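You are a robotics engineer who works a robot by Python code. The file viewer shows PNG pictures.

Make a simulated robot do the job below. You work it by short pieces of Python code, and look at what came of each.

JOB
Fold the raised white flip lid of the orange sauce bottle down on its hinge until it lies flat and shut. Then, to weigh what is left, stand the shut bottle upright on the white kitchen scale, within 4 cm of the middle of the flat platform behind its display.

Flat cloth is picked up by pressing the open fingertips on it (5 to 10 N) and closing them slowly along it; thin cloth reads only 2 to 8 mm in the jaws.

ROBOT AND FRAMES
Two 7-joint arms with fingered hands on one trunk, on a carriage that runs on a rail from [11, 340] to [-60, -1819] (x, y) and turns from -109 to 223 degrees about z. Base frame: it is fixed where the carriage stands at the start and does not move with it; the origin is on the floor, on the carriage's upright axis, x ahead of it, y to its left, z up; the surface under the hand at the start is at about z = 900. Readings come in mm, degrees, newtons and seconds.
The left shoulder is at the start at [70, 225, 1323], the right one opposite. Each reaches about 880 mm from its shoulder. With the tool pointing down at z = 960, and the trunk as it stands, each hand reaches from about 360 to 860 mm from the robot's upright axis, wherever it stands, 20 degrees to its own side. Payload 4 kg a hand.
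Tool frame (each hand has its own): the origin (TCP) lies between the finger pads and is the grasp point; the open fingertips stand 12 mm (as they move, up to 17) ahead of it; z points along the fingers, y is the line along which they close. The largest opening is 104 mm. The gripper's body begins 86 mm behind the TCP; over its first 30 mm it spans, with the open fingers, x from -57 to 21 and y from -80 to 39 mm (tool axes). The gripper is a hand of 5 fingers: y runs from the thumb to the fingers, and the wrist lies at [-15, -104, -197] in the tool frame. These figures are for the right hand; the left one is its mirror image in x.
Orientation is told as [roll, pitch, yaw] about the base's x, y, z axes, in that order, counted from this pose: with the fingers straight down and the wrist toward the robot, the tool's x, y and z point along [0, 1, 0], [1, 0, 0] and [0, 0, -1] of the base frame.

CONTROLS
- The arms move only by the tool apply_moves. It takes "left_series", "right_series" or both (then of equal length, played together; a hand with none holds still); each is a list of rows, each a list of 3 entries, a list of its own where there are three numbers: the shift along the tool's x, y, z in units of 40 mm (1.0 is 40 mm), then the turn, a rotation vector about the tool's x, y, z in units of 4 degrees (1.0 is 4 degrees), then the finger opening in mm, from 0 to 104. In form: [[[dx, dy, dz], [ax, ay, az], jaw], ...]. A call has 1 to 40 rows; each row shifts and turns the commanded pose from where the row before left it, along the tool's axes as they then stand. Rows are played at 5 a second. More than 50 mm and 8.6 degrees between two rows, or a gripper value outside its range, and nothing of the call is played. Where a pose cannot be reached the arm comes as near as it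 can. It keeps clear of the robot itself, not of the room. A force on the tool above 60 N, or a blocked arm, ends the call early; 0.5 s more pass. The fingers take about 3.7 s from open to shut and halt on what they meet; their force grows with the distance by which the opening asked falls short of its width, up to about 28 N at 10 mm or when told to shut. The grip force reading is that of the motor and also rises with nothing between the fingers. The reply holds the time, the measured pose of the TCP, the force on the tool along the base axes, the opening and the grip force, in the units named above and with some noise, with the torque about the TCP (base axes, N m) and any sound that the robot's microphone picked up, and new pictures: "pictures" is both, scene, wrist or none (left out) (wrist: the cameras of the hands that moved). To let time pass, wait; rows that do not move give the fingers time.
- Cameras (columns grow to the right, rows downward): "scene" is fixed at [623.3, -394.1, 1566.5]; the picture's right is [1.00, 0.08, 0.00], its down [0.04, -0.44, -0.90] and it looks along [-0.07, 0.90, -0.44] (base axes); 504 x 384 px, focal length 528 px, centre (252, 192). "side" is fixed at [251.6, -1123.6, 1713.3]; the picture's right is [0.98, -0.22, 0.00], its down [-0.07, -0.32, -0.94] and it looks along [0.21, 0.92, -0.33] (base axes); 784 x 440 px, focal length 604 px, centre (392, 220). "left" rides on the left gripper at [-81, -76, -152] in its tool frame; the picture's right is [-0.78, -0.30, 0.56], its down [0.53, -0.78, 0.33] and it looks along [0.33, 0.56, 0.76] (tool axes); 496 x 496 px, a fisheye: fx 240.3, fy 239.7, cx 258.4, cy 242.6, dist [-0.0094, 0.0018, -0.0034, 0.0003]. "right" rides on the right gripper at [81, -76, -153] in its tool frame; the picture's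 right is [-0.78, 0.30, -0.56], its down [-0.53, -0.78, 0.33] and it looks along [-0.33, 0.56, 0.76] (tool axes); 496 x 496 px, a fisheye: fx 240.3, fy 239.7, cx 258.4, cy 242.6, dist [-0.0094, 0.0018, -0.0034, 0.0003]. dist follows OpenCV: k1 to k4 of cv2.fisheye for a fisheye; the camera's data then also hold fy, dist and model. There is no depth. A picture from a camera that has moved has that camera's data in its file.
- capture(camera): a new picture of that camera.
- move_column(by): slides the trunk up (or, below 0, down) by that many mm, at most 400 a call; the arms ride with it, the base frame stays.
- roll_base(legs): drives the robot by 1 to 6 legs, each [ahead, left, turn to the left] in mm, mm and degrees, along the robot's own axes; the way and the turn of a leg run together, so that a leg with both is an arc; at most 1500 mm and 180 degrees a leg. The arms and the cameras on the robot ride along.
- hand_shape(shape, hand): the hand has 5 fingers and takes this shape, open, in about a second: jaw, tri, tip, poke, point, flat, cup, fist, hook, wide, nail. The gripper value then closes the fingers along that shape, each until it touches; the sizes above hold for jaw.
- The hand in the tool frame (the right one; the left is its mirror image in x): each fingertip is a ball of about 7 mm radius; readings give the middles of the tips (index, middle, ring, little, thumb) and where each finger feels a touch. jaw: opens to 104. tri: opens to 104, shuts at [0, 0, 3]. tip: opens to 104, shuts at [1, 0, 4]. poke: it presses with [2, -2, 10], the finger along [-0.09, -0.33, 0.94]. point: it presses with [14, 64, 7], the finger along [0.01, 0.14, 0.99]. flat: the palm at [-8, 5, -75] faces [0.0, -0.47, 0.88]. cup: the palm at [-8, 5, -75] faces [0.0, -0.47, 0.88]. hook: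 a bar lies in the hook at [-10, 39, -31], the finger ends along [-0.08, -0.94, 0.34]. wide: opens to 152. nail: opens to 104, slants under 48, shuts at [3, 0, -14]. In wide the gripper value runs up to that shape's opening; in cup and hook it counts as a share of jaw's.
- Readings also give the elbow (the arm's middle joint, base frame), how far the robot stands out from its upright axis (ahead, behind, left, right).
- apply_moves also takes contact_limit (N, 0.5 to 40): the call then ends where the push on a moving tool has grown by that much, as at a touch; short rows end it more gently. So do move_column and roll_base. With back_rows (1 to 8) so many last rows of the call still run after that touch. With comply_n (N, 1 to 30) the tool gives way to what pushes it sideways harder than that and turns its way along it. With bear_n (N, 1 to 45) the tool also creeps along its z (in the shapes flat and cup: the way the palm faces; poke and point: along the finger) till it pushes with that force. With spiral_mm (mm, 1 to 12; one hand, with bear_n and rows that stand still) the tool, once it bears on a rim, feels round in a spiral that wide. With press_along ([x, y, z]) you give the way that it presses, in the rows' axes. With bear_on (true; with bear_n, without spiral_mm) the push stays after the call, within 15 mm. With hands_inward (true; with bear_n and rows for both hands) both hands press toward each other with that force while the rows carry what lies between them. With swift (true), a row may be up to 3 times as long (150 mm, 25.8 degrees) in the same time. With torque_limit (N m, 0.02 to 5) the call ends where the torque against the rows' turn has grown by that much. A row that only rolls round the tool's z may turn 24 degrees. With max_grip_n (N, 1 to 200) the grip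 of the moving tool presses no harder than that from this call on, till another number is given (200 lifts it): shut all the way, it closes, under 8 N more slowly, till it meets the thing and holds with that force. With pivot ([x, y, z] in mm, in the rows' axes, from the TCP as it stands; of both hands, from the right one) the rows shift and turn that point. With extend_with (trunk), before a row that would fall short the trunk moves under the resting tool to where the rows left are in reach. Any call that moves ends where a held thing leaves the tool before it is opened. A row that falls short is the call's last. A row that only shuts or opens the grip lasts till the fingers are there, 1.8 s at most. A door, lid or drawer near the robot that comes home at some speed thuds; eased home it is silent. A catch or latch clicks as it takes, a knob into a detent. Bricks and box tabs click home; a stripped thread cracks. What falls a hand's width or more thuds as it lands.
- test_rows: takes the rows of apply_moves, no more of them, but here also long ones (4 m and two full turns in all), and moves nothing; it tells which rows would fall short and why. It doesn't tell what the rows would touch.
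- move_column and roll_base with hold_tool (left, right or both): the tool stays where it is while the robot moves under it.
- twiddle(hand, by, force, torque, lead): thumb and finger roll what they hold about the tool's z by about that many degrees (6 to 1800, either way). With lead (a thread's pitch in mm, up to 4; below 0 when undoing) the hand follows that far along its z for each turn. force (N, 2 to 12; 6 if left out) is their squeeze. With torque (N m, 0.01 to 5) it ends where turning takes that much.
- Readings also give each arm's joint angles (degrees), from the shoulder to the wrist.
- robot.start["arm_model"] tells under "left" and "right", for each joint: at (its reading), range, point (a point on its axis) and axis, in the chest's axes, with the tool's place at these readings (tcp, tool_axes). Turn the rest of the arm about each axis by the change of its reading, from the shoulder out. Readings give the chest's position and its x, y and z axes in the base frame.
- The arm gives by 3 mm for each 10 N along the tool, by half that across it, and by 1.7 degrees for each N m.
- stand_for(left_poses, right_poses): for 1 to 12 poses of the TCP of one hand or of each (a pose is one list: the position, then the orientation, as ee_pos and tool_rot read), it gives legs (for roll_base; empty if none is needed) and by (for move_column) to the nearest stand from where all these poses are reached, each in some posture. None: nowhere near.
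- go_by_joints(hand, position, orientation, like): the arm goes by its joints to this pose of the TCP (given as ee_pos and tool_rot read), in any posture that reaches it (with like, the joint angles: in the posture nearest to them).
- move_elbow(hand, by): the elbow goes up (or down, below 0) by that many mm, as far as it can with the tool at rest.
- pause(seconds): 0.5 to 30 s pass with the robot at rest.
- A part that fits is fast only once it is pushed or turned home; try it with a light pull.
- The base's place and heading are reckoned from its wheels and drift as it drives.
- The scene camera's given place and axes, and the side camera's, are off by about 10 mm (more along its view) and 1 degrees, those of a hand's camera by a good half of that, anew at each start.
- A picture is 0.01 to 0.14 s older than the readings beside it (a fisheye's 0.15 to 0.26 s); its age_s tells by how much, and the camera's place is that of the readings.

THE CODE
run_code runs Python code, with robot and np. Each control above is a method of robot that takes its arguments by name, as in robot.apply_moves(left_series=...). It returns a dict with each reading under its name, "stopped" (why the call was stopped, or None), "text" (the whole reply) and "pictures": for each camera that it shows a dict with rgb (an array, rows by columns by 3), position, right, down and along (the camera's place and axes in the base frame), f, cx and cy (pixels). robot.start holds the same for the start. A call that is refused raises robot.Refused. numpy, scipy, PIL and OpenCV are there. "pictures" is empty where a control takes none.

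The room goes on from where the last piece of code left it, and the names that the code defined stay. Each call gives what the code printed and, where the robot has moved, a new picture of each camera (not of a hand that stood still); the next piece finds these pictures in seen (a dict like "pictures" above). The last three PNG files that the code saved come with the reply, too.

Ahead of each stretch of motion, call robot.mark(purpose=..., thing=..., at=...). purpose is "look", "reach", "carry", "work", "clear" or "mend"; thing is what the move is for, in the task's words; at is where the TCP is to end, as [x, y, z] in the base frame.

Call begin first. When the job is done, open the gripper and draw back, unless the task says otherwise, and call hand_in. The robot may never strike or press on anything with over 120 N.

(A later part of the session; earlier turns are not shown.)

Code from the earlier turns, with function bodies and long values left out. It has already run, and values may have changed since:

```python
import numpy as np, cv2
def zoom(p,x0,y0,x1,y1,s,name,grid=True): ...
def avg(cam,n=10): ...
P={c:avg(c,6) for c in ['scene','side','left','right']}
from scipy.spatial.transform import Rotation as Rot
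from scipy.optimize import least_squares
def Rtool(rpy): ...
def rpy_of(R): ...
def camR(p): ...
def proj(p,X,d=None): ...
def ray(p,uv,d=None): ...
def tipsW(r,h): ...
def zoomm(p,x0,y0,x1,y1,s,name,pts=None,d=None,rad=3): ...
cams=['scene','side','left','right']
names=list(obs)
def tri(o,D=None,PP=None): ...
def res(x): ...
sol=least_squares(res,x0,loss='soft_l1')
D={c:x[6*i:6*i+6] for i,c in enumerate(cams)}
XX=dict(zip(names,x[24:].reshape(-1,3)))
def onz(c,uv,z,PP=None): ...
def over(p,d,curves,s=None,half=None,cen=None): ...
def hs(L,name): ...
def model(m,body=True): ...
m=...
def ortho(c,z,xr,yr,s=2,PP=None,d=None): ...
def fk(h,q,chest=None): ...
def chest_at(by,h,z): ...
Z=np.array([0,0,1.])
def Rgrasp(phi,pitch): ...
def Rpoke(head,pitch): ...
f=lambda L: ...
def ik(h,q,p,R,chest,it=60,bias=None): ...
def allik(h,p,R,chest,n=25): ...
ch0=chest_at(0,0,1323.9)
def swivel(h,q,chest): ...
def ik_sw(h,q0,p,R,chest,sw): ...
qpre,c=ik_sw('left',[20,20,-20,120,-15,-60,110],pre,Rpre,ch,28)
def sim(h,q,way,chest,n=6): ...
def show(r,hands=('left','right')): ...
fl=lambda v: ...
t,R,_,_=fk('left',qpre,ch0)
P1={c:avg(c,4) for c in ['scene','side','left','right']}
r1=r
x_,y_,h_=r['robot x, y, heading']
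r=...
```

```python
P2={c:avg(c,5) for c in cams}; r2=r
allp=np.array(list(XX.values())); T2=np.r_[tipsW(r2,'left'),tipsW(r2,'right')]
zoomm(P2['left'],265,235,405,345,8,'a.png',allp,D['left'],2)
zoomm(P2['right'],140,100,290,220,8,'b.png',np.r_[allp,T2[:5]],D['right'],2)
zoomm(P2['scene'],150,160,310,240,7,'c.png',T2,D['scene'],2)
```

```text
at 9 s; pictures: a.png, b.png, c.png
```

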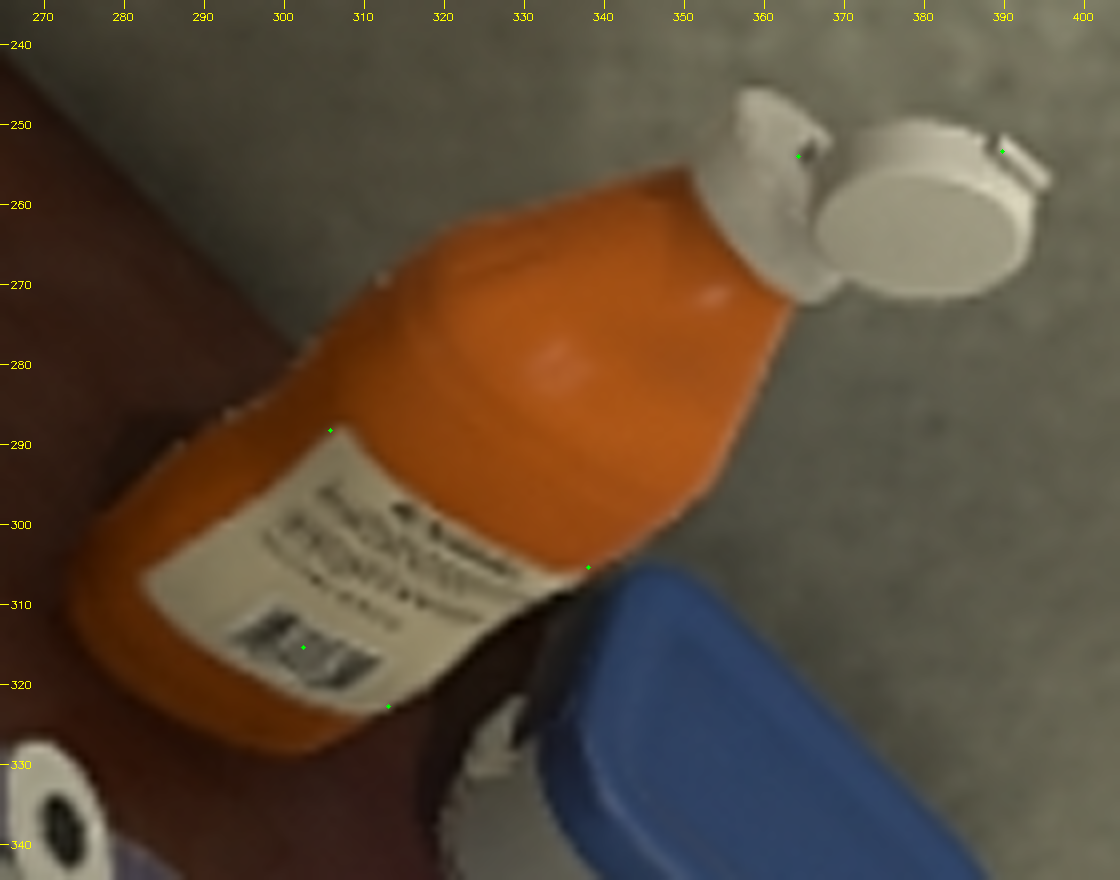

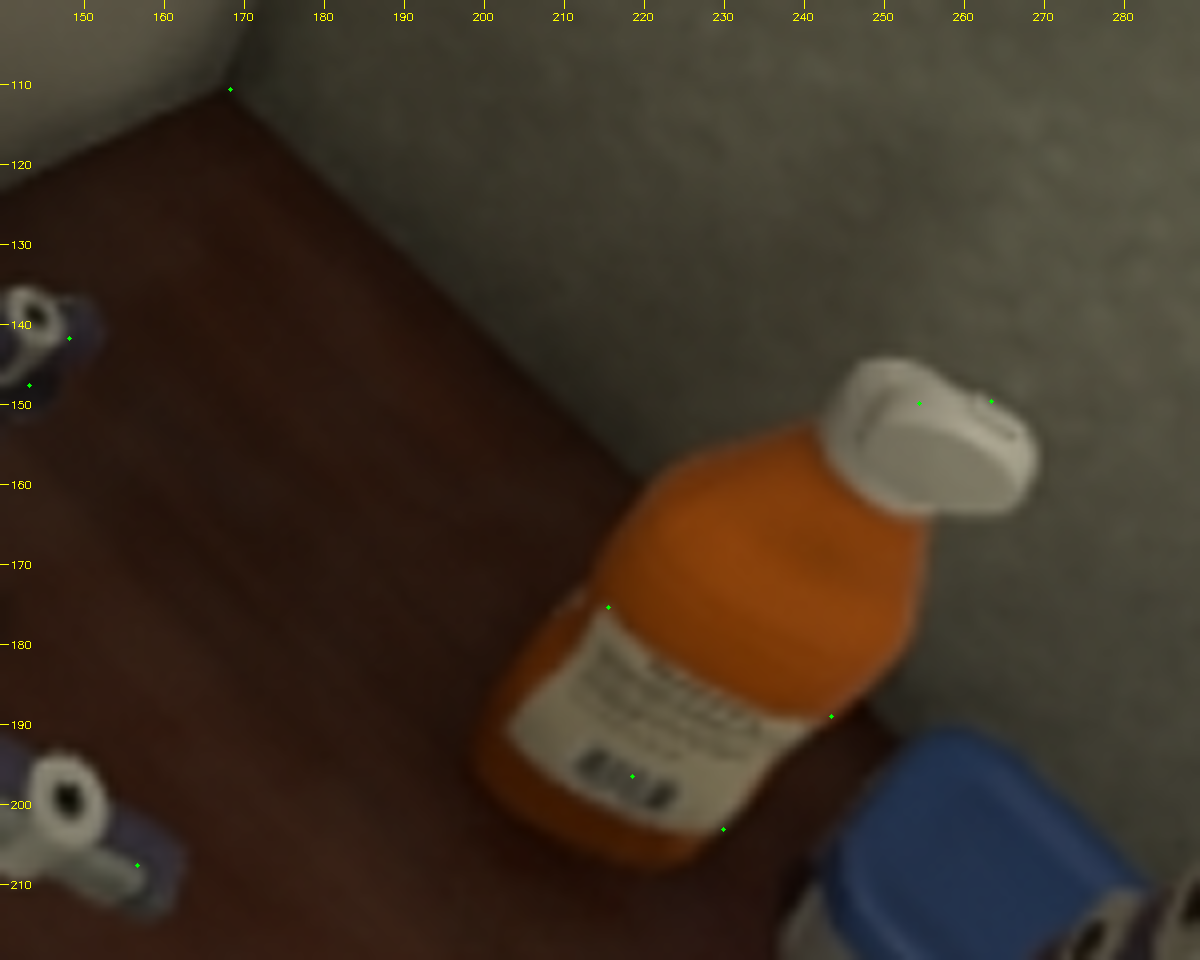

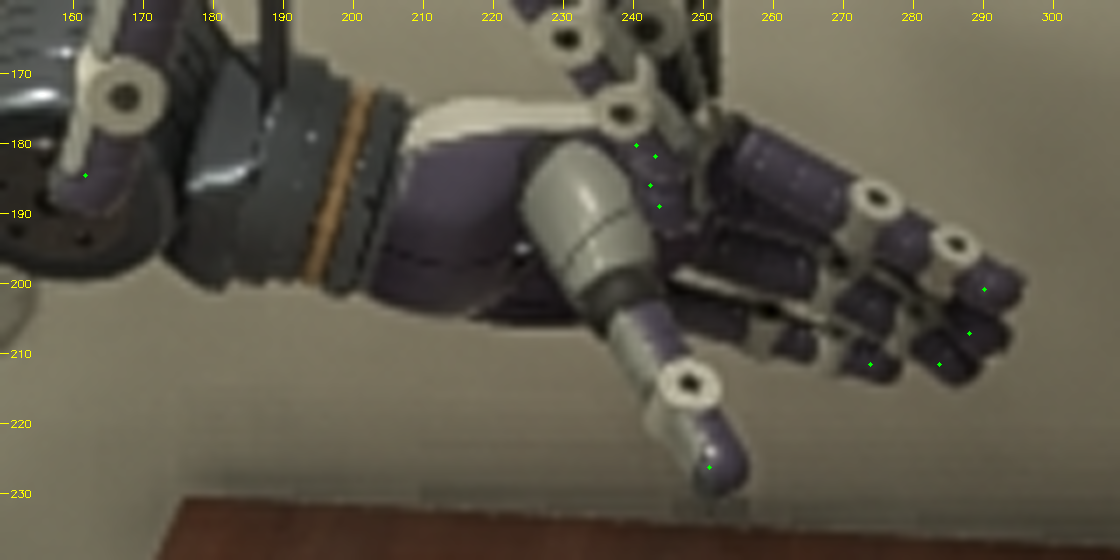

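```python
hs([zoomm(P2['left'],370,345,480,430,6,'/tmp/t.jpg',allp,D['left'],2),zoomm(P2['left'],155,330,205,380,6,'/tmp/t.jpg',allp,D['left'],2),zoomm(P2['left'],205,180,245,220,6,'/tmp/t.jpg',allp,D['left'],2)],'a.png')
hs([zoomm(P2['right'],40,200,160,330,6,'/tmp/t.jpg',allp,D['right'],2)],'b.png')
T1=np.r_[tipsW(r1,'left'),tipsW(r1,'right')]
hs([zoomm(P1['scene'],245,205,345,275,7,'/tmp/t.jpg',T1,D['scene'],2),zoomm(P1['side'],395,195,455,245,7,'/tmp/t.jpg',T1,D['side'],2)],'c.png')
```

```text
at 9 s; pictures: a.png, b.png, c.png
```

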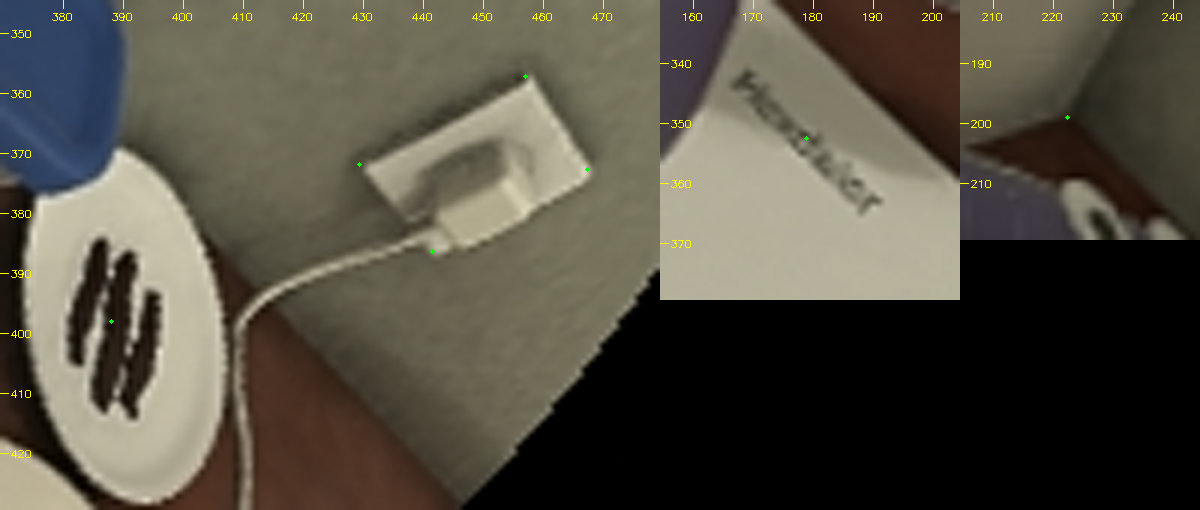

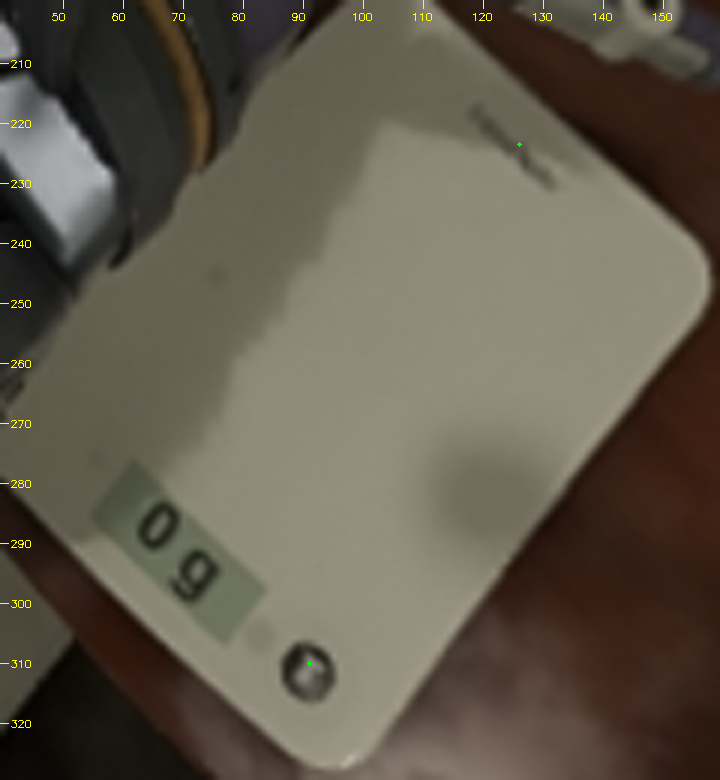

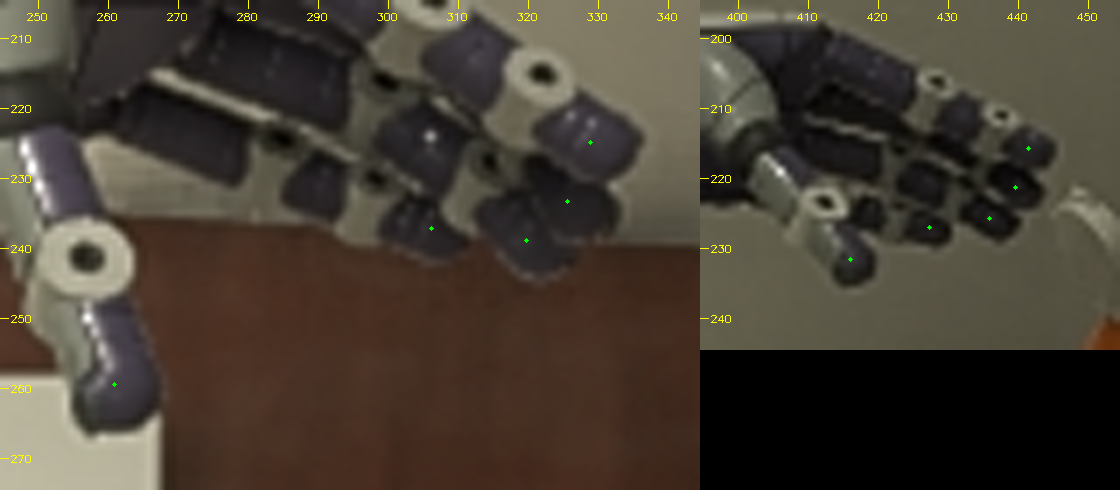

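```python
obs2={'bar':{'left':(302.4,315.7),'right':(217.8,197.2)},'labTL':{'left':(306.8,287.5),'right':(215,175.3)},
'cBL':{'left':(222.7,199.2),'right':(167.2,111)},'logo':{'left':(178.8,353.2),'right':(124.8,224.0)},'button':{'right':(90.9,311.4)},
's1':{'left':(457.9,356.9)},'s2':{'left':(468.3,373.5)},'s3':{'left':(430,372.6)},'jerky':{'left':(388.4,398.8)},'spout':{'left':(364.8,254)},'tab':{'left':(392.3,254.8),'right':(264,150.7)}}
anch1=[('scene',4,(261.4,260),1),('scene',0,(330,225),1),('scene',2,(321,239),1),('side',4,(416.4,232),.7),('side',0,(442.2,216),.7)]
anch2=[('scene',4,(252.2,226.5),.7),('scene',0,(291.5,200.6),.7),('scene',2,(285.6,211.3),.8),('scene',9,(162.6,184.6),.8),('right',4,(157.3,208),1.5)]
def drift(X,e):  # world (start frame) -> present readings
    Rz=Rot.from_euler('z',e[2],degrees=True).as_matrix(); c=np.array([6,187,0.]); return (np.asarray(X)-c)@Rz.T+c+[e[0],e[1],0]
def undrift(X,e):
    Rz=Rot.from_euler('z',e[2],degrees=True).as_matrix(); c=np.array([6,187,0.]); return (np.asarray(X)-c-[e[0],e[1],0])@Rz+c
def res2(y):
    x=y[:-3]; e=y[-3:]; r=list(res(x)); D={c:x[6*i:6*i+6] for i,c in enumerate(cams)}; X=dict(zip(names,x[24:].reshape(-1,3)))
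    r+=list(e/[4,5,.6])
    for n,o in obs2.items():
        for c,uv in o.items(): r+=list((proj(P2[c],drift(X[n],e),D[c])[0]-uv)/0.6)
    for c,i,uv,s in anch1: r+=list((proj(P1[c],T1[i],D[c])[0]-uv)/s)
    for c,i,uv,s in anch2: r+=list((proj(P2[c],undrift(T2[i],e) if c in('scene','side') else T2[i],D[c])[0]-uv)/s)
    return np.array(r)
sol2=least_squares(res2,np.r_[sol.x,0,0,0],loss='soft_l1'); y=sol2.x; E=y[-3:]
D={c:y[6*i:6*i+6] for i,c in enumerate(cams)}; XX2=dict(zip(names,drift(y[24:-3].reshape(-1,3),E)))
print(E,sol2.cost,D)
for n in names: print(n,XX2[n],XX2[n]-XX[n])
# fold drift into the fixed cameras' corrections
for c in('scene','side'):
    R=camR(P[c]); c0=np.array(P[c]['position'])+R@D[c][:3]; R1=R@Rot.from_rotvec(np.radians(D[c][3:])).as_matrix()
    c1=drift(c0,E); R1=Rot.from_euler('z',E[2],degrees=True).as_matrix()@R1
    D[c]=np.r_[R.T@(c1-P[c]['position']),np.degrees(Rot.from_matrix(R.T@R1).as_rotvec())]
dd=XX2['bar']-XX['bar']
m2=dict(m); m2.update(cx=m['cx']+dd[0],cy=m['cy']+dd[1],zt=m['zt']+dd[2],zb=m['zb']+dd[2],yaw=21.5,body=[(z+dd[2],a,b) for z,a,b in m['body']])
print(m2)
L=[over(P2[c],D[c],model(m2)) for c in cams]
hs(L[:2],'a.png'); hs(L[2:],'b.png')
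```

```text
[-1.8  -1.3   0.08] 22.583364924065098 {'scene': array([  2.66, -12.89,  16.24,  -1.26,   0.78,  -0.03]), 'side': array([-4.17,  3.28, 15.91, -0.34,  0.41, -0.17]), 'left': array([  3.66,  -0.51, -12.46,   0.09,  -0.15,   0.05]), 'right': array([-1.94,  2.7 , -0.44, -0.6 , -0.31, -0.03])}
button [403.42 437.32 917.22] [-1.83 -0.59  0.73]
logo [577.13 500.26 917.18] [-2.14 -0.03  1.03]
cBL [917.95 698.42 899.03] [-3.89 -0.82  2.37]
cFL [364.08 718.75 895.17] [-2.15 -0.03  0.09]
bar [770.8  396.92 942.91] [-2.61  0.41  1.21]
labTR [791.2  366.38 997.93] [-3.12 -0.72  2.06]
labBR [791.89 364.86 929.49] [-2.72 -0.43  1.94]
labTL [766.52 432.94 995.45] [-2.4   0.28  2.68]
s1 [ 888.92   12.55 1071.31] [-2.27  0.86  1.63]
s2 [ 886.22  -68.34 1071.17] [-3.05  0.51  1.76]
s3 [888.57  11.13 986.85] [-2.56  0.33  1.42]
s4 [884.58 -69.52 988.62] [-2.57  0.74  1.87]
jerky [804.84  73.06 904.36] [-2.39  0.46  1.51]
vent [544.49 113.71 927.78] [-1.82 -0.03  1.18]
spout [ 794.22  408.89 1094.69] [-3.04  0.28  1.21]
tab [ 758.39  393.34 1136.23] [-3.63 -1.9   2.19]
{'cx': np.float64(794.6918027639758), 'cy': np.float64(406.9052131707349), 'yaw': 21.5, 'zt': np.float64(1093.206231435458), 'zb': np.float64(1079.706231435458), 'r': 20, 'ang': 116, 'th': 8, 'hz': 4, 'hr': 20.5, 'body': [(np.float64(903.2062314354579), 26, 40), (np.float64(931.2062314354579), 27.5, 42.5), (np.float64(976.2062314354579), 26, 39.5), (np.float64(1023.2062314354579), 27.5, 42.5)]}
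at 9 s; pictures: a.png, b.png
```

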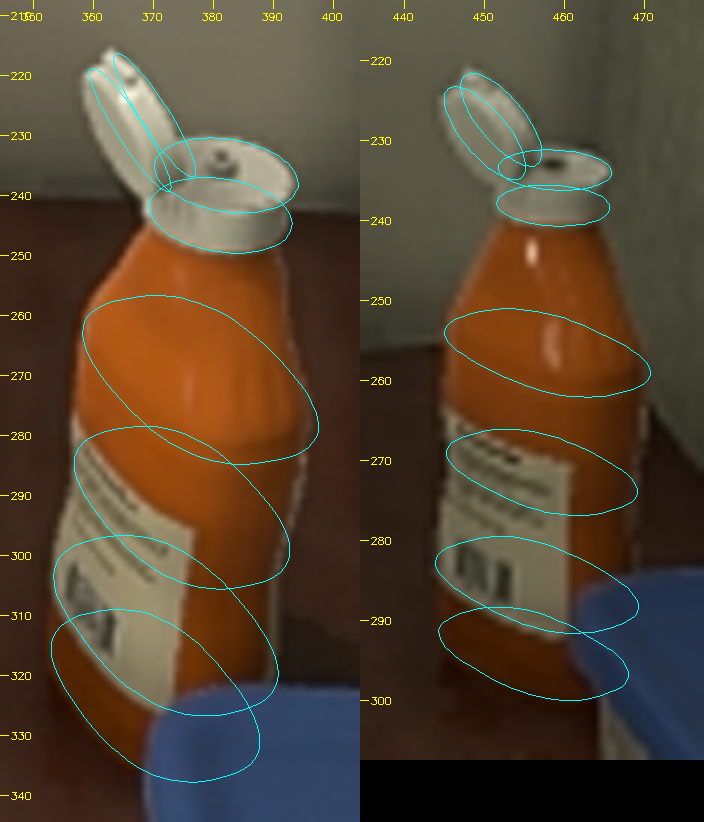

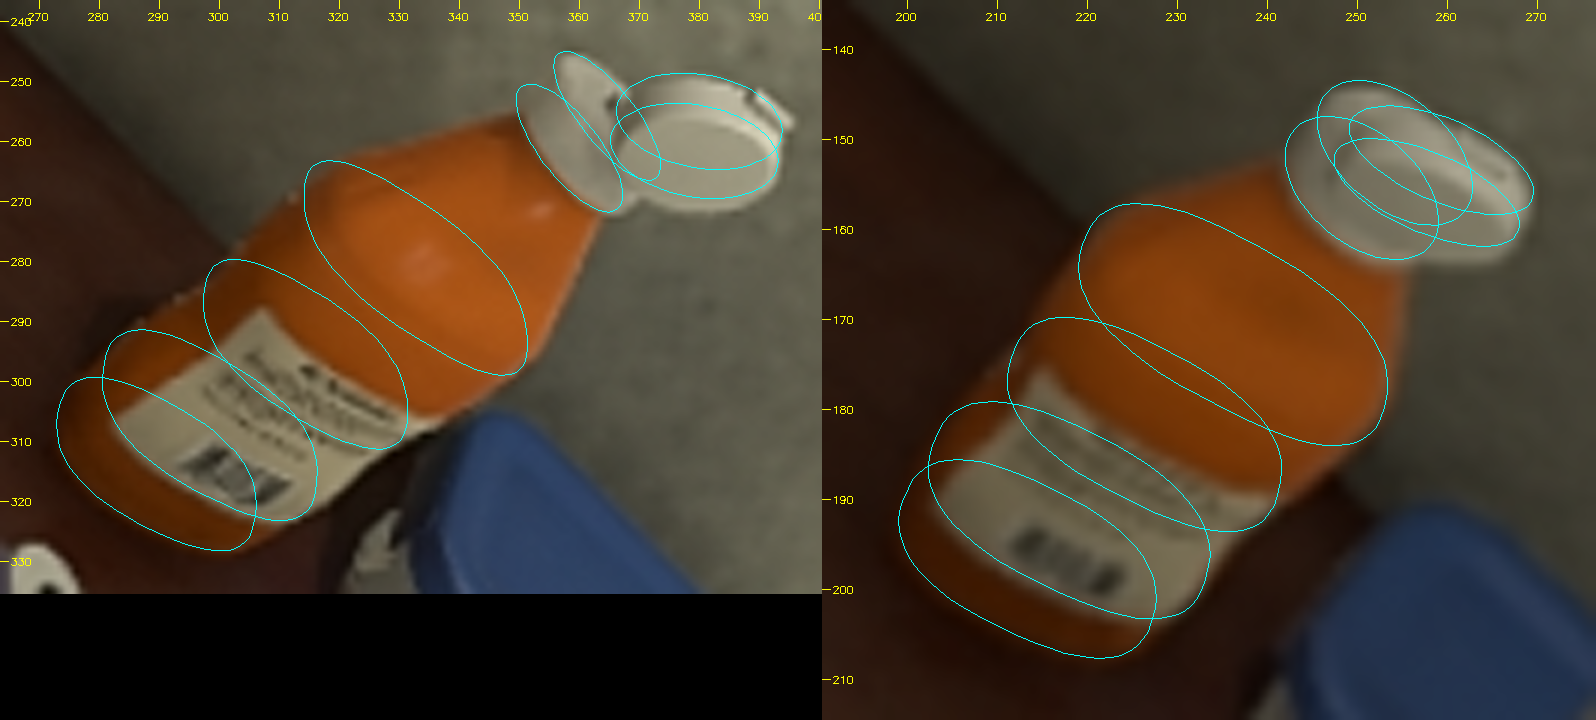

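```python
def pose(r,h): return np.array(r[h+'_ee_pos'],float),Rtool(r[h+'_tool_rot'])
def chest_of(r): return np.array(r['chest position']),np.array(r['chest axes']).T
def torows(start,poses,jaw):
    p,R=start; rows=[]
    for i,(p1,R1) in enumerate(poses):
        j=jaw[i] if hasattr(jaw,'__len__') else jaw
        rows.append([fl(R.T@(np.array(p1)-p)/40),fl(np.degrees(Rot.from_matrix(R.T@R1).as_rotvec())/4),float(j)]); p,R=np.array(p1),R1
    return rows
def bez(C,s):
    C=[np.array(c,float) for c in C]
    while len(C)>1: C=[a*(1-s)+b*s for a,b in zip(C[:-1],C[1:])]
    return C[0]
def slerp(Ra,Rb,s): return Ra@Rot.from_rotvec(Rot.from_matrix(Ra.T@Rb).as_rotvec()*np.clip(s,0,1)).as_matrix()
ease=lambda s:np.clip(s,0,1)**2*(3-2*np.clip(s,0,1))
m2.update(cx=794.3,cy=406.7,yaw=21,ang=120)
yw=np.radians(21); U=np.array([np.cos(yw),np.sin(yw),0]); W=np.array([-U[1],U[0],0]); BC=np.array([794.3,406.7,0])
Rg=Rgrasp(-68,22); G=BC+988*Z+2*W
p0,Ra=pose(r,'left'); N=18
ss=[0.5*s+0.5*ease(s) for s in np.linspace(0,1,N+1)[1:]]
appr=[(bez([p0,p0+[115,5,-35],G-105*Rg[:,2]+12*U,G],s),slerp(Ra,Rg,np.sin(min(1,s/0.85)*np.pi/2))) for s in ss]
hp=np.array([[-6,59,3],[11,59,4],[28,60,0],[43,57,-19],[0,-59,2],[0,-54,-25],[-6,60,-20],[-6,54,-42]])
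q=np.array(r['left_joint angles']); ch=chest_of(r)
for p,R in appr:
    X=p+hp@R.T-BC; a=X@U; b=X@W
    tt=np.linspace(0,6.28,200); ou=27.5*np.sign(np.cos(tt))*abs(np.cos(tt))**.8; ow=42.5*np.sign(np.sin(tt))*abs(np.sin(tt))**.8
    d=np.hypot(a[:,None]-ou,b[:,None]-ow).min(1)-8
    q,e=ik('left',q,p,R,ch); pts=fk('left',q,ch)[2]
    print(p.round(),'clear',d.min().round(),d.argmin(),'el',pts[3].round(),'wr',pts[5].round())
rowsA=torows((p0,Ra),appr,104)
print(robot.test_rows(left_series=rowsA)['text'])
```

```text
[ 613.  496. 1076.] clear 145.0 0 el [164. 589. 927.] wr [ 400.  528. 1136.]
[ 626.  497. 1072.] clear 133.0 0 el [170. 593. 933.] wr [ 415.  538. 1132.]
[ 641.  497. 1068.] clear 120.0 0 el [176. 598. 940.] wr [ 432.  549. 1127.]
[ 657.  497. 1063.] clear 107.0 0 el [185. 603. 949.] wr [ 450.  560. 1123.]
[ 673.  497. 1058.] clear 95.0 0 el [194. 608. 958.] wr [ 470.  572. 1117.]
[ 689.  497. 1052.] clear 84.0 0 el [205. 611. 969.] wr [ 491.  583. 1112.]
[ 704.  495. 1047.] clear 74.0 0 el [218. 611. 979.] wr [ 511.  593. 1107.]
[ 718.  493. 1041.] clear 64.0 0 el [231. 609. 989.] wr [ 531.  600. 1101.]
[ 732.  489. 1035.] clear 57.0 0 el [244. 603. 997.] wr [ 550.  605. 1095.]
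[ 744.  484. 1030.] clear 50.0 0 el [ 258.  595. 1005.] wr [ 566.  607. 1090.]
[ 754.  478. 1024.] clear 44.0 0 el [ 269.  586. 1011.] wr [ 581.  606. 1084.]
[ 763.  469. 1018.] clear 39.0 0 el [ 280.  576. 1016.] wr [ 593.  602. 1078.]
[ 771.  460. 1012.] clear 34.0 0 el [ 288.  567. 1020.] wr [ 603.  595. 1072.]
[ 778.  450. 1007.] clear 31.0 0 el [ 294.  558. 1022.] wr [ 610.  585. 1067.]
[ 783.  439. 1001.] clear 26.0 4 el [ 298.  550. 1022.] wr [ 616.  574. 1061.]
[788. 428. 996.] clear 23.0 4 el [ 302.  543. 1022.] wr [ 620.  563. 1056.]
[791. 417. 992.] clear 22.0 5 el [ 305.  536. 1022.] wr [ 624.  553. 1052.]
[794. 409. 988.] clear 21.0 5 el [ 307.  531. 1022.] wr [ 626.  544. 1048.]
every row is in reach
left fingertips at the last pose, as now bent (base frame): [[850.0, 426.0, 991.0], [849.0, 431.0, 975.0], [846.0, 441.0, 961.0], [835.0, 461.0, 954.0], [741.0, 385.0, 986.0]]
at 9 s; pictures: scene, side
```

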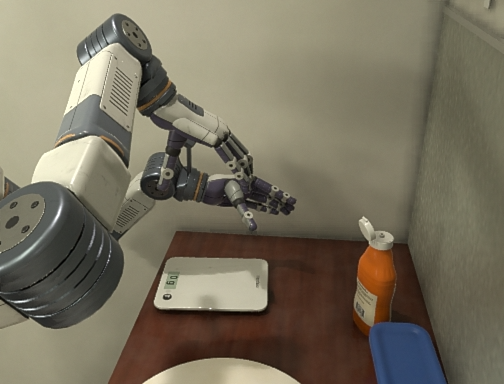

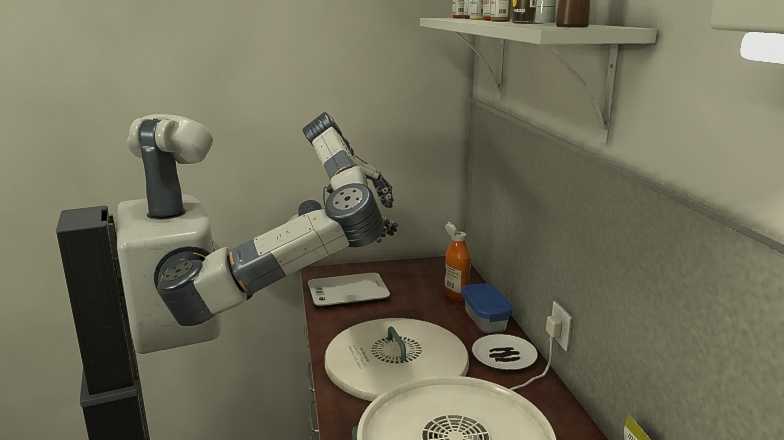

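```python
robot.mark(purpose='reach',thing='orange sauce bottle',at=fl(G))
r=robot.apply_moves(left_series=rowsA[:3]); show(r,['left']); sw=swivel('left',r['left_joint angles'],chest_of(r)); print(sw)
if r['stopped'] is None and r['left_elbow'][1]<612:
    r=robot.apply_moves(left_series=rowsA[3:]); show(r,['left']); print(swivel('left',r['left_joint angles'],chest_of(r)))
```

```text
stopped: None t 10.4
left ee_pos=[642.3, 497.1, 1066.8] tool_rot=[-68.0, 0.0, 47.3] contact_force=[-1.0, 0.5, -1.2] wrist_torque=[-0.01, 0.04, -0.01] finger_gap=103.7 finger_force=0.0 joint angles=[30.4, 26.3, -12.0, 107.4, 27.1, -57.1, 85.3] elbow=[181.2, 597.8, 939.2]
{"left joints allow a turn about the tool's z of": [360.0, -120.0], 'trunk travel left (down, up)': [-688.0, 252.0], 'robot x, y, heading': [7.6, 187.5, 9.9], 'stands out': [742.0, 593.0, 444.0, 2204.0], 'chest position': [6.9, 187.2, 1193.0], 'chest axes': [[0.9839, 0.1789, -0.0001], [-0.1789, 0.9839, 0.0], [0.0001, 0.0, 1.0]]}
29.012599458193154
stopped: None t 13.9
left ee_pos=[795.8, 407.9, 986.8] tool_rot=[-68.1, 0.2, 22.1] contact_force=[-0.5, -0.1, -0.3] wrist_torque=[-0.02, 0.01, -0.05] finger_gap=103.7 finger_force=0.1 joint angles=[55.7, 10.3, -22.4, 46.5, 73.7, -39.6, 24.5] elbow=[306.5, 524.2, 1022.8]
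{"left joints allow a turn about the tool's z of": [30.0, -60.0], 'trunk travel left (down, up)': [-688.0, 252.0], 'robot x, y, heading': [7.6, 187.5, 9.9], 'stands out': [887.0, 593.0, 391.0, 2204.0], 'chest position': [6.9, 187.0, 1193.0], 'chest axes': [[0.9839, 0.1789, -0.0001], [-0.1789, 0.9839, 0.0002], [0.0002, -0.0001, 1.0]]}
24.82888391181899
at 14 s; pictures: scene, left, side
```

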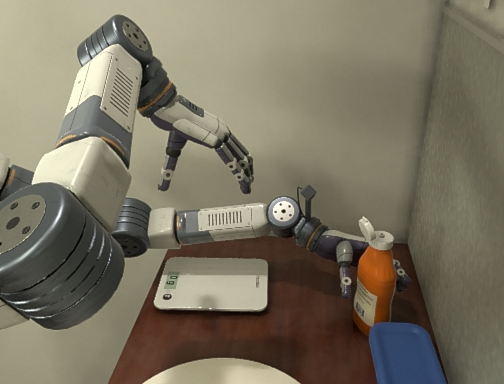

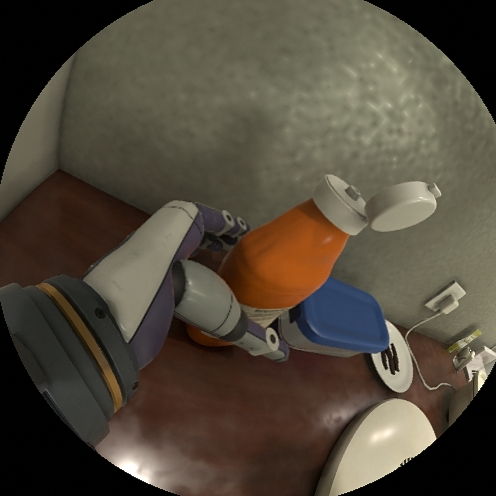

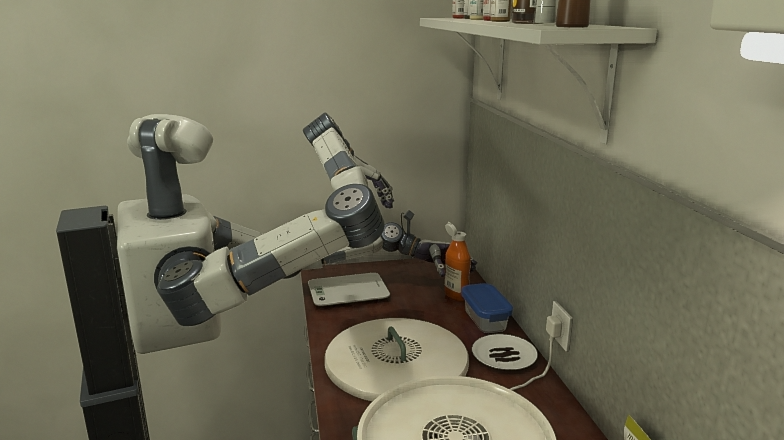

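```python
P3={c:avg(c,4) for c in cams}; r3=r
zoom(P3['left'],290,160,460,260,7,'a.png')
hs([over(P3['left'],D['left'],model(m2),s=4)],'b.png')
hs([zoomm(P3['scene'],325,205,425,345,5,'/tmp/t.jpg',tipsW(r,'left'),D['scene'],2),zoomm(P3['right'],160,110,290,230,6,'/tmp/t.jpg',tipsW(r,'left'),D['right'],2)],'c.png')
X=tipsW(r,'left')-BC; print(X@U,X@W,X[:,2])
```

```text
[ 60.13  60.77  61.32  57.96 -57.02] [-3.13  1.99 12.47 35.02 -2.55] [991.12 975.17 960.95 953.77 986.09]
at 14 s; pictures: a.png, b.png, c.png
```

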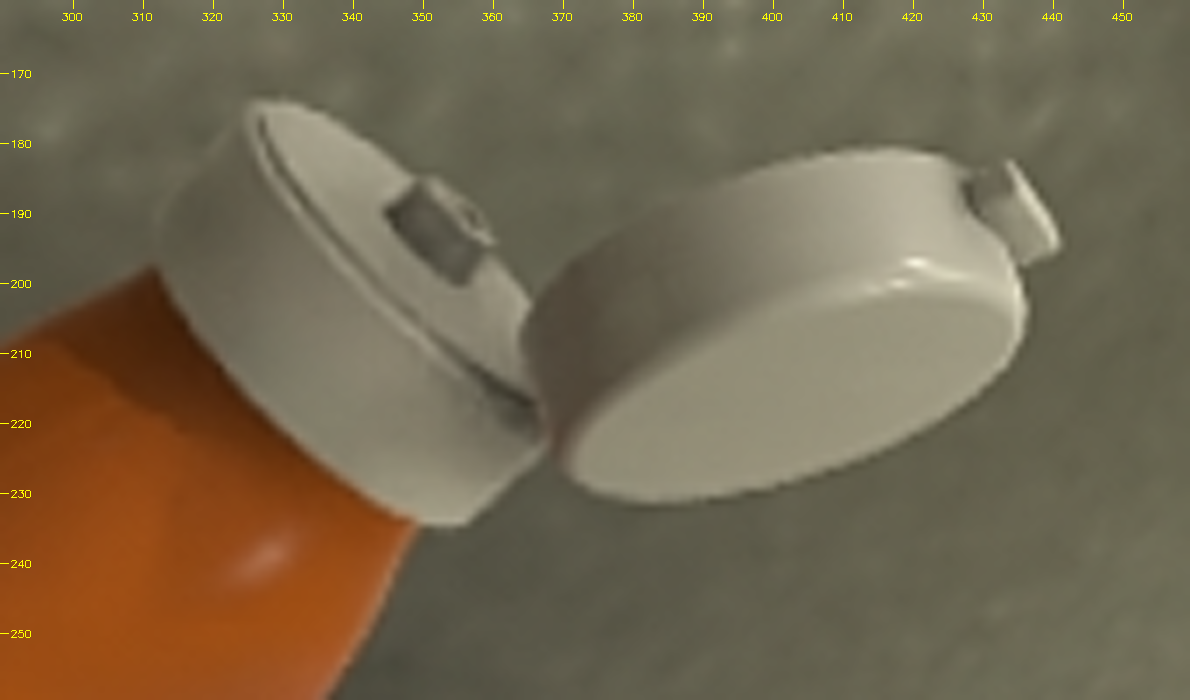

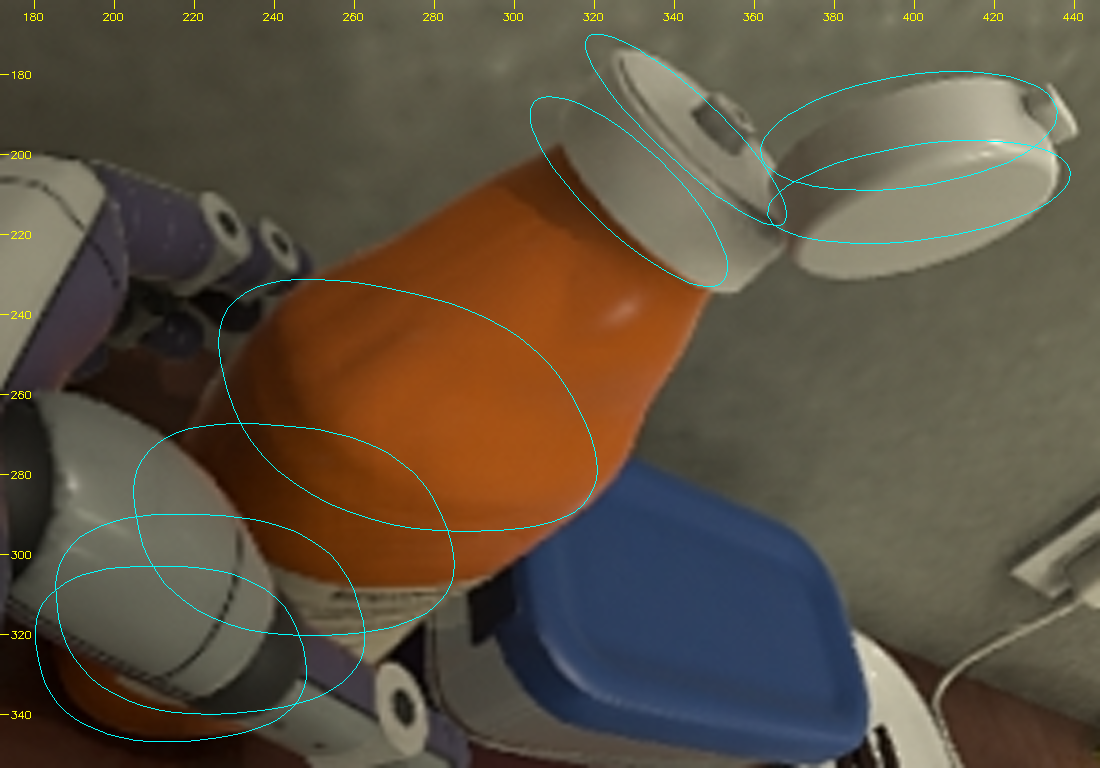

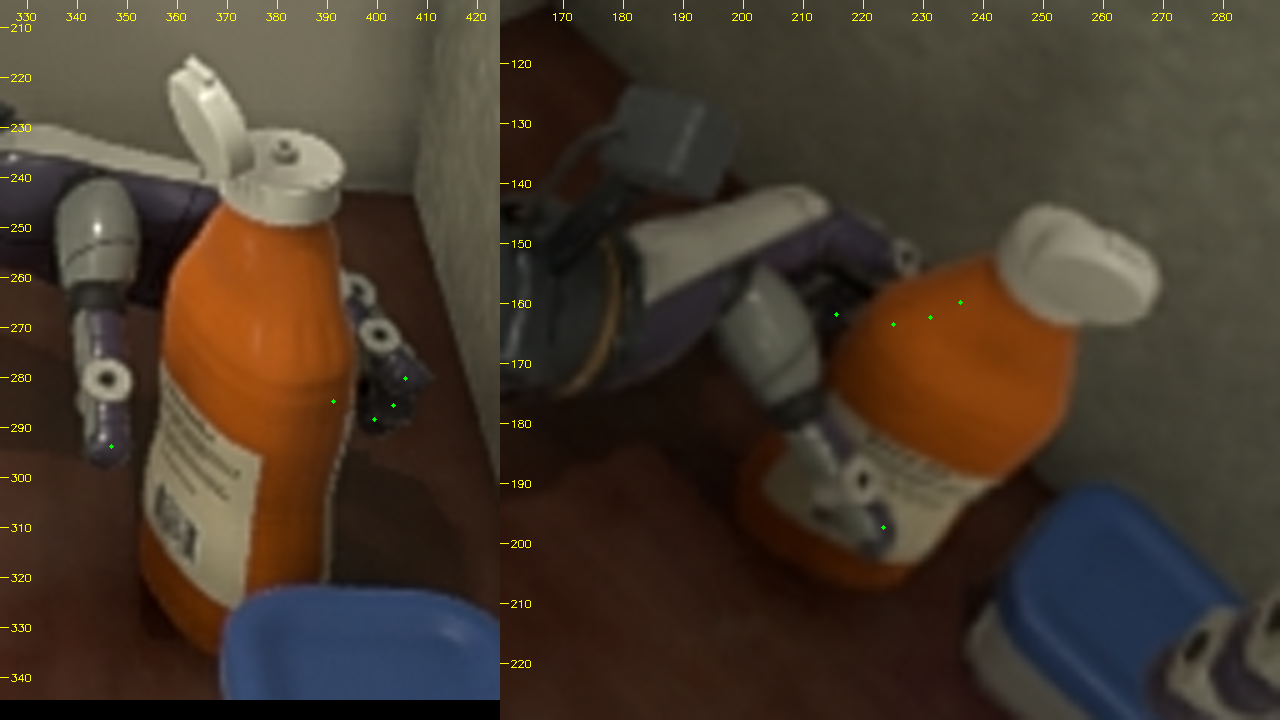

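```python
z3=[0,0,0]
r=robot.apply_moves(left_series=[[[0,-2/40,0],z3,62],[z3,z3,62],[z3,z3,0],[z3,z3,0],[z3,z3,0]],max_grip_n=18); show(r,['left'])
print(r['left_fingertips']); X=tipsW(r,'left')-BC; print(X@U,X@W,X[:,2])
P4={c:avg(c,4) for c in cams}; r4=r
hs([zoom(P3['scene'],325,205,425,345,5,'/tmp/t.jpg'),zoom(P4['scene'],325,205,425,345,5,'/tmp/t.jpg')],'a.png')
zoom(P4['left'],290,160,460,260,7,'b.png')
```

```text
stopped: None t 16.5
left ee_pos=[792.9, 407.6, 986.4] tool_rot=[-68.1, 0.1, 22.1] contact_force=[-0.6, -1.0, -0.4] wrist_torque=[0.05, -0.09, -0.05] finger_gap=41.3 finger_force=18.0 joint angles=[55.2, 10.6, -22.5, 47.4, 73.5, -39.6, 25.0] elbow=[306.9, 525.9, 1020.0]
{'left_mean force': [0.04, -0.01, -0.01], 'left_touch': [[-6.1, 23.1, 3.1], [10.8, 22.1, 4.0], [27.9, 21.6, 0.6], None, [0.1, -25.5, 2.8]], 'right_mean force': [-0.22, 0.26, 0.0], "left joints allow a turn about the tool's z of": [30.0, -60.0], 'trunk travel left (down, up)': [-688.0, 252.0], 'robot x, y, heading': [7.6, 187.5, 9.9], 'stands out': [870.0, 593.0, 391.0, 2204.0], 'chest position': [6.7, 187.0, 1193.0], 'chest axes': [[0.9839, 0.1788, 0.0001], [-0.1788, 0.9839, 0.0002], [-0.0001, -0.0002, 1.0]]}
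[[-4.5, 26.8, 3.5], [11.3, 27.4, 4.7], [28.1, 27.2, -0.1], [43.5, 24.1, -12.2], [0.3, -30.8, 4.3]]
[ 25.91  26.39  25.96  22.52 -31.71] [-3.07  1.72 12.44 29.34 -3.13] [989.22 974.11 960.32 950.55 984.57]
at 17 s; pictures: scene, left, side, a.png, b.png
```

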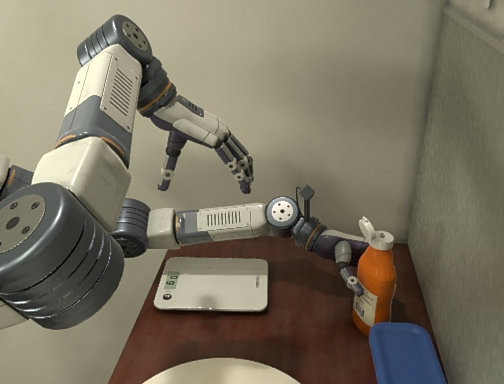

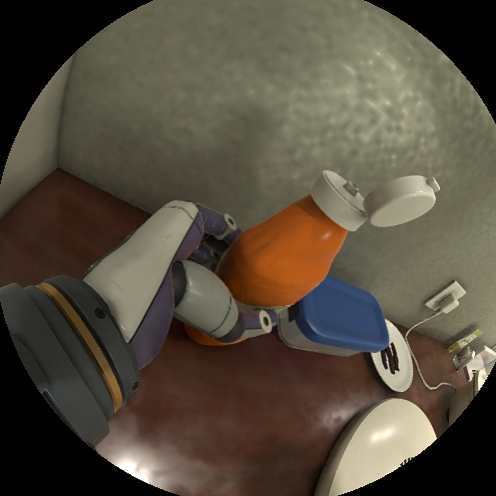

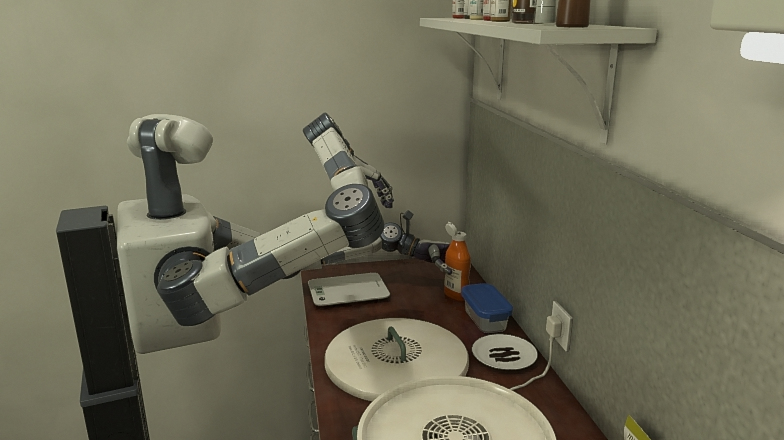

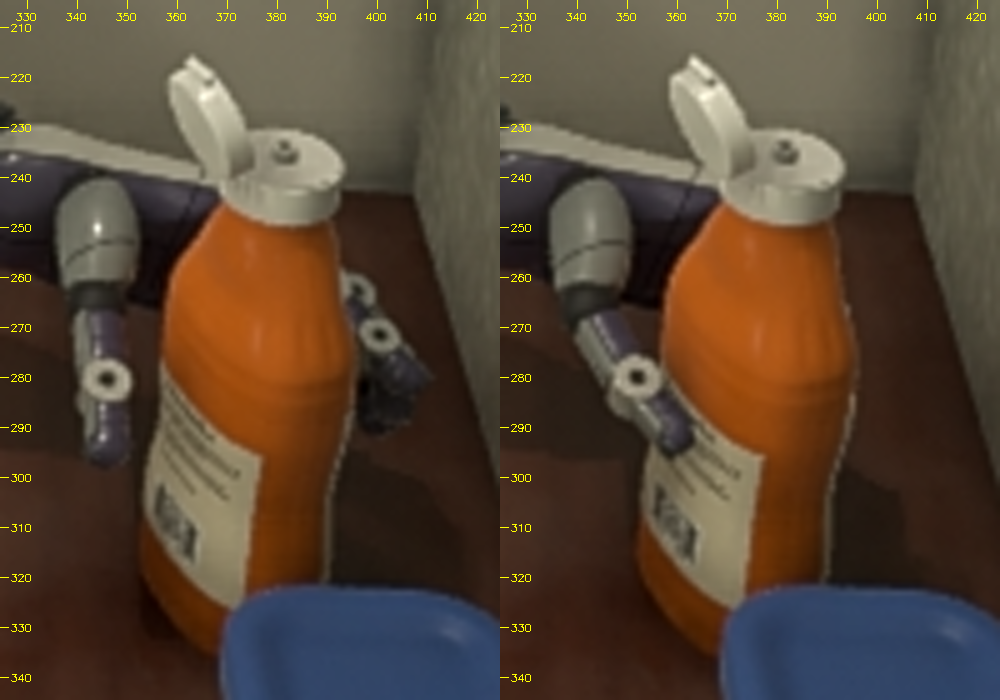

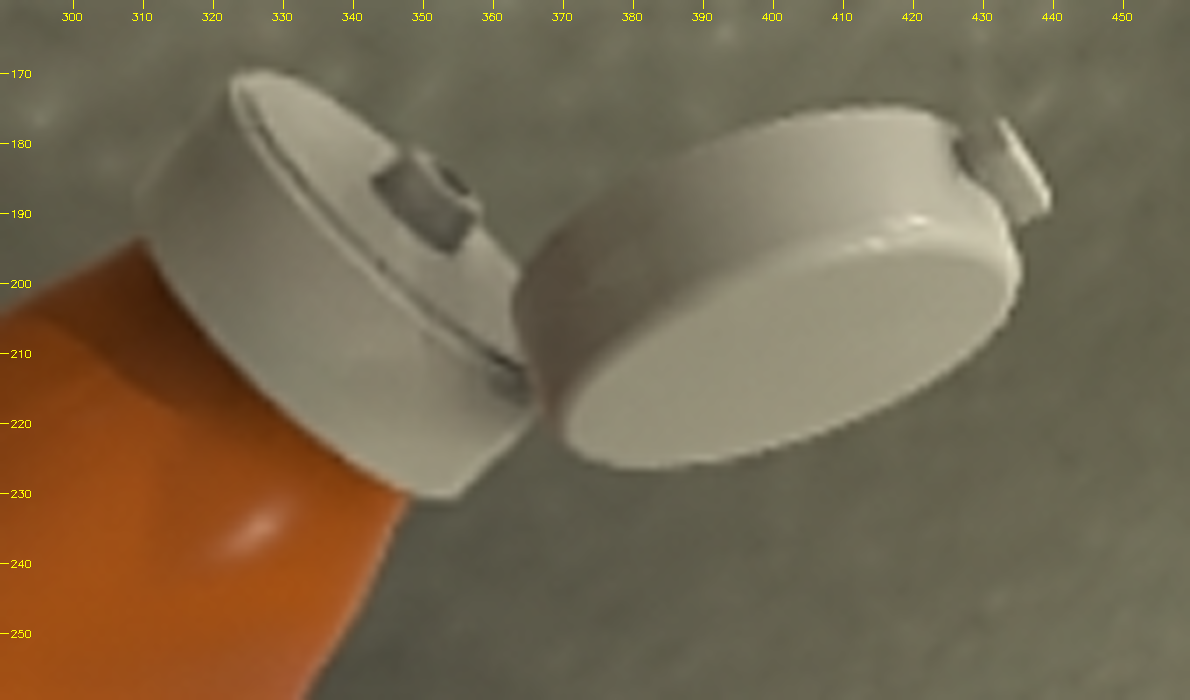

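```python
def px(L,x0,y0,s): return np.array(L)/s+[x0-.5,y0-.5]
cont=[(P4['left'],'left',3,px([(562,432),(588,458),(650,469),(750,460),(850,431),(950,376),(1012,312),(1005,255),(950,240),(880,245),(800,270),(700,319),(618,373)],290,160,7)),
(P4['left'],'left',2,px([(513,300),(535,258),(600,205),(700,152),(800,118),(880,106),(940,122)],290,160,7)),
(P4['left'],'left',0,px([(232,90),(250,72),(290,76),(350,114),(255,145),(320,230),(400,310),(470,370),(530,405)],290,160,7)),
(P4['left'],'left',1,px([(138,205),(160,270),(220,350),(300,425),(380,480),(440,499)],290,160,7)),
(P2['left'],'left',3,px([(815,232),(840,195),(890,173),(950,172),(1000,192),(1031,230),(1010,275),(940,298),(870,288),(828,260)],265,235,8)),
(P2['left'],'left',2,px([(850,135),(920,118),(975,130)],265,235,8)),
(P2['left'],'left',1,px([(690,160),(715,225),(760,278),(810,304)],265,235,8)),
(P2['left'],'left',0,px([(738,110),(755,88),(795,108),(760,165)],265,235,8)),
(P2['right'],'right',3,px([(862,445),(890,420),(950,428),(1005,465),(1022,497),(990,515),(930,505)],140,100,8)),
(P2['right'],'right',0,px([(850,385),(885,357),(930,368)],140,100,8)),
(P2['right'],'right',1,px([(823,425),(845,480),(905,515)],140,100,8)),
(P['scene'],'scene',0,px([(320,181),(380,193),(414,235),(385,258),(330,260)],335,205,7)),
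(P['scene'],'scene',1,px([(243,272),(280,303),(335,316),(385,308),(405,285)],335,205,7)),
(P4['scene'],'scene',3,px([(170,85),(178,130),(198,168),(222,195),(212,135),(193,95)],325,205,5)),
(P4['scene'],'scene',2,px([(228,108),(245,142),(252,170)],325,205,5))]
keys=['cx','cy','yaw','zt','zb','r','ang','th','hz','hr']
def segd(pts,cv):
    a=cv[:-1][None]; b=cv[1:][None]; p=pts[:,None]; t=np.clip(((p-a)*(b-a)).sum(-1)/((b-a)**2).sum(-1),0,1)
    return np.linalg.norm(p-a-t[...,None]*(b-a),axis=-1).min(1)
def res3(v):
    mm=dict(zip(keys,v[:10])); cu=model(mm,False); r_=list(v[10:16]/[2,2,5,.3,.3,.3])
    for p,c,i,pts in cont:
        r_+=list(segd(pts,proj(p,cu[i],D[c]+(v[10:16] if c=='left' else 0)))/0.5)
    return np.array(r_)
s3=least_squares(res3,np.r_[[m2[k] for k in keys],np.zeros(6)],loss='soft_l1',x_scale=1.0,diff_step=None)
m3=dict(m2); m3.update(dict(zip(keys,s3.x[:10]))); print({k:round(m3[k],1) for k in keys},s3.x[10:],s3.cost)
DL=D['left']+s3.x[10:]
hs([over(P4['left'],DL,model(m3,False),s=5),over(P4['scene'],D['scene'],model(m3,False),s=10)],'a.png')
```

```text
{'cx': np.float64(792.5), 'cy': np.float64(405.9), 'yaw': np.float64(22.9), 'zt': np.float64(1093.6), 'zb': np.float64(1080.1), 'r': np.float64(19.5), 'ang': np.float64(109.2), 'th': np.float64(10.3), 'hz': np.float64(2.2), 'hr': np.float64(20.5)} [-1.77  0.58 -3.45 -0.05 -0.08 -0.02] 48.993451573643085
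at 17 s; pictures: a.png
```

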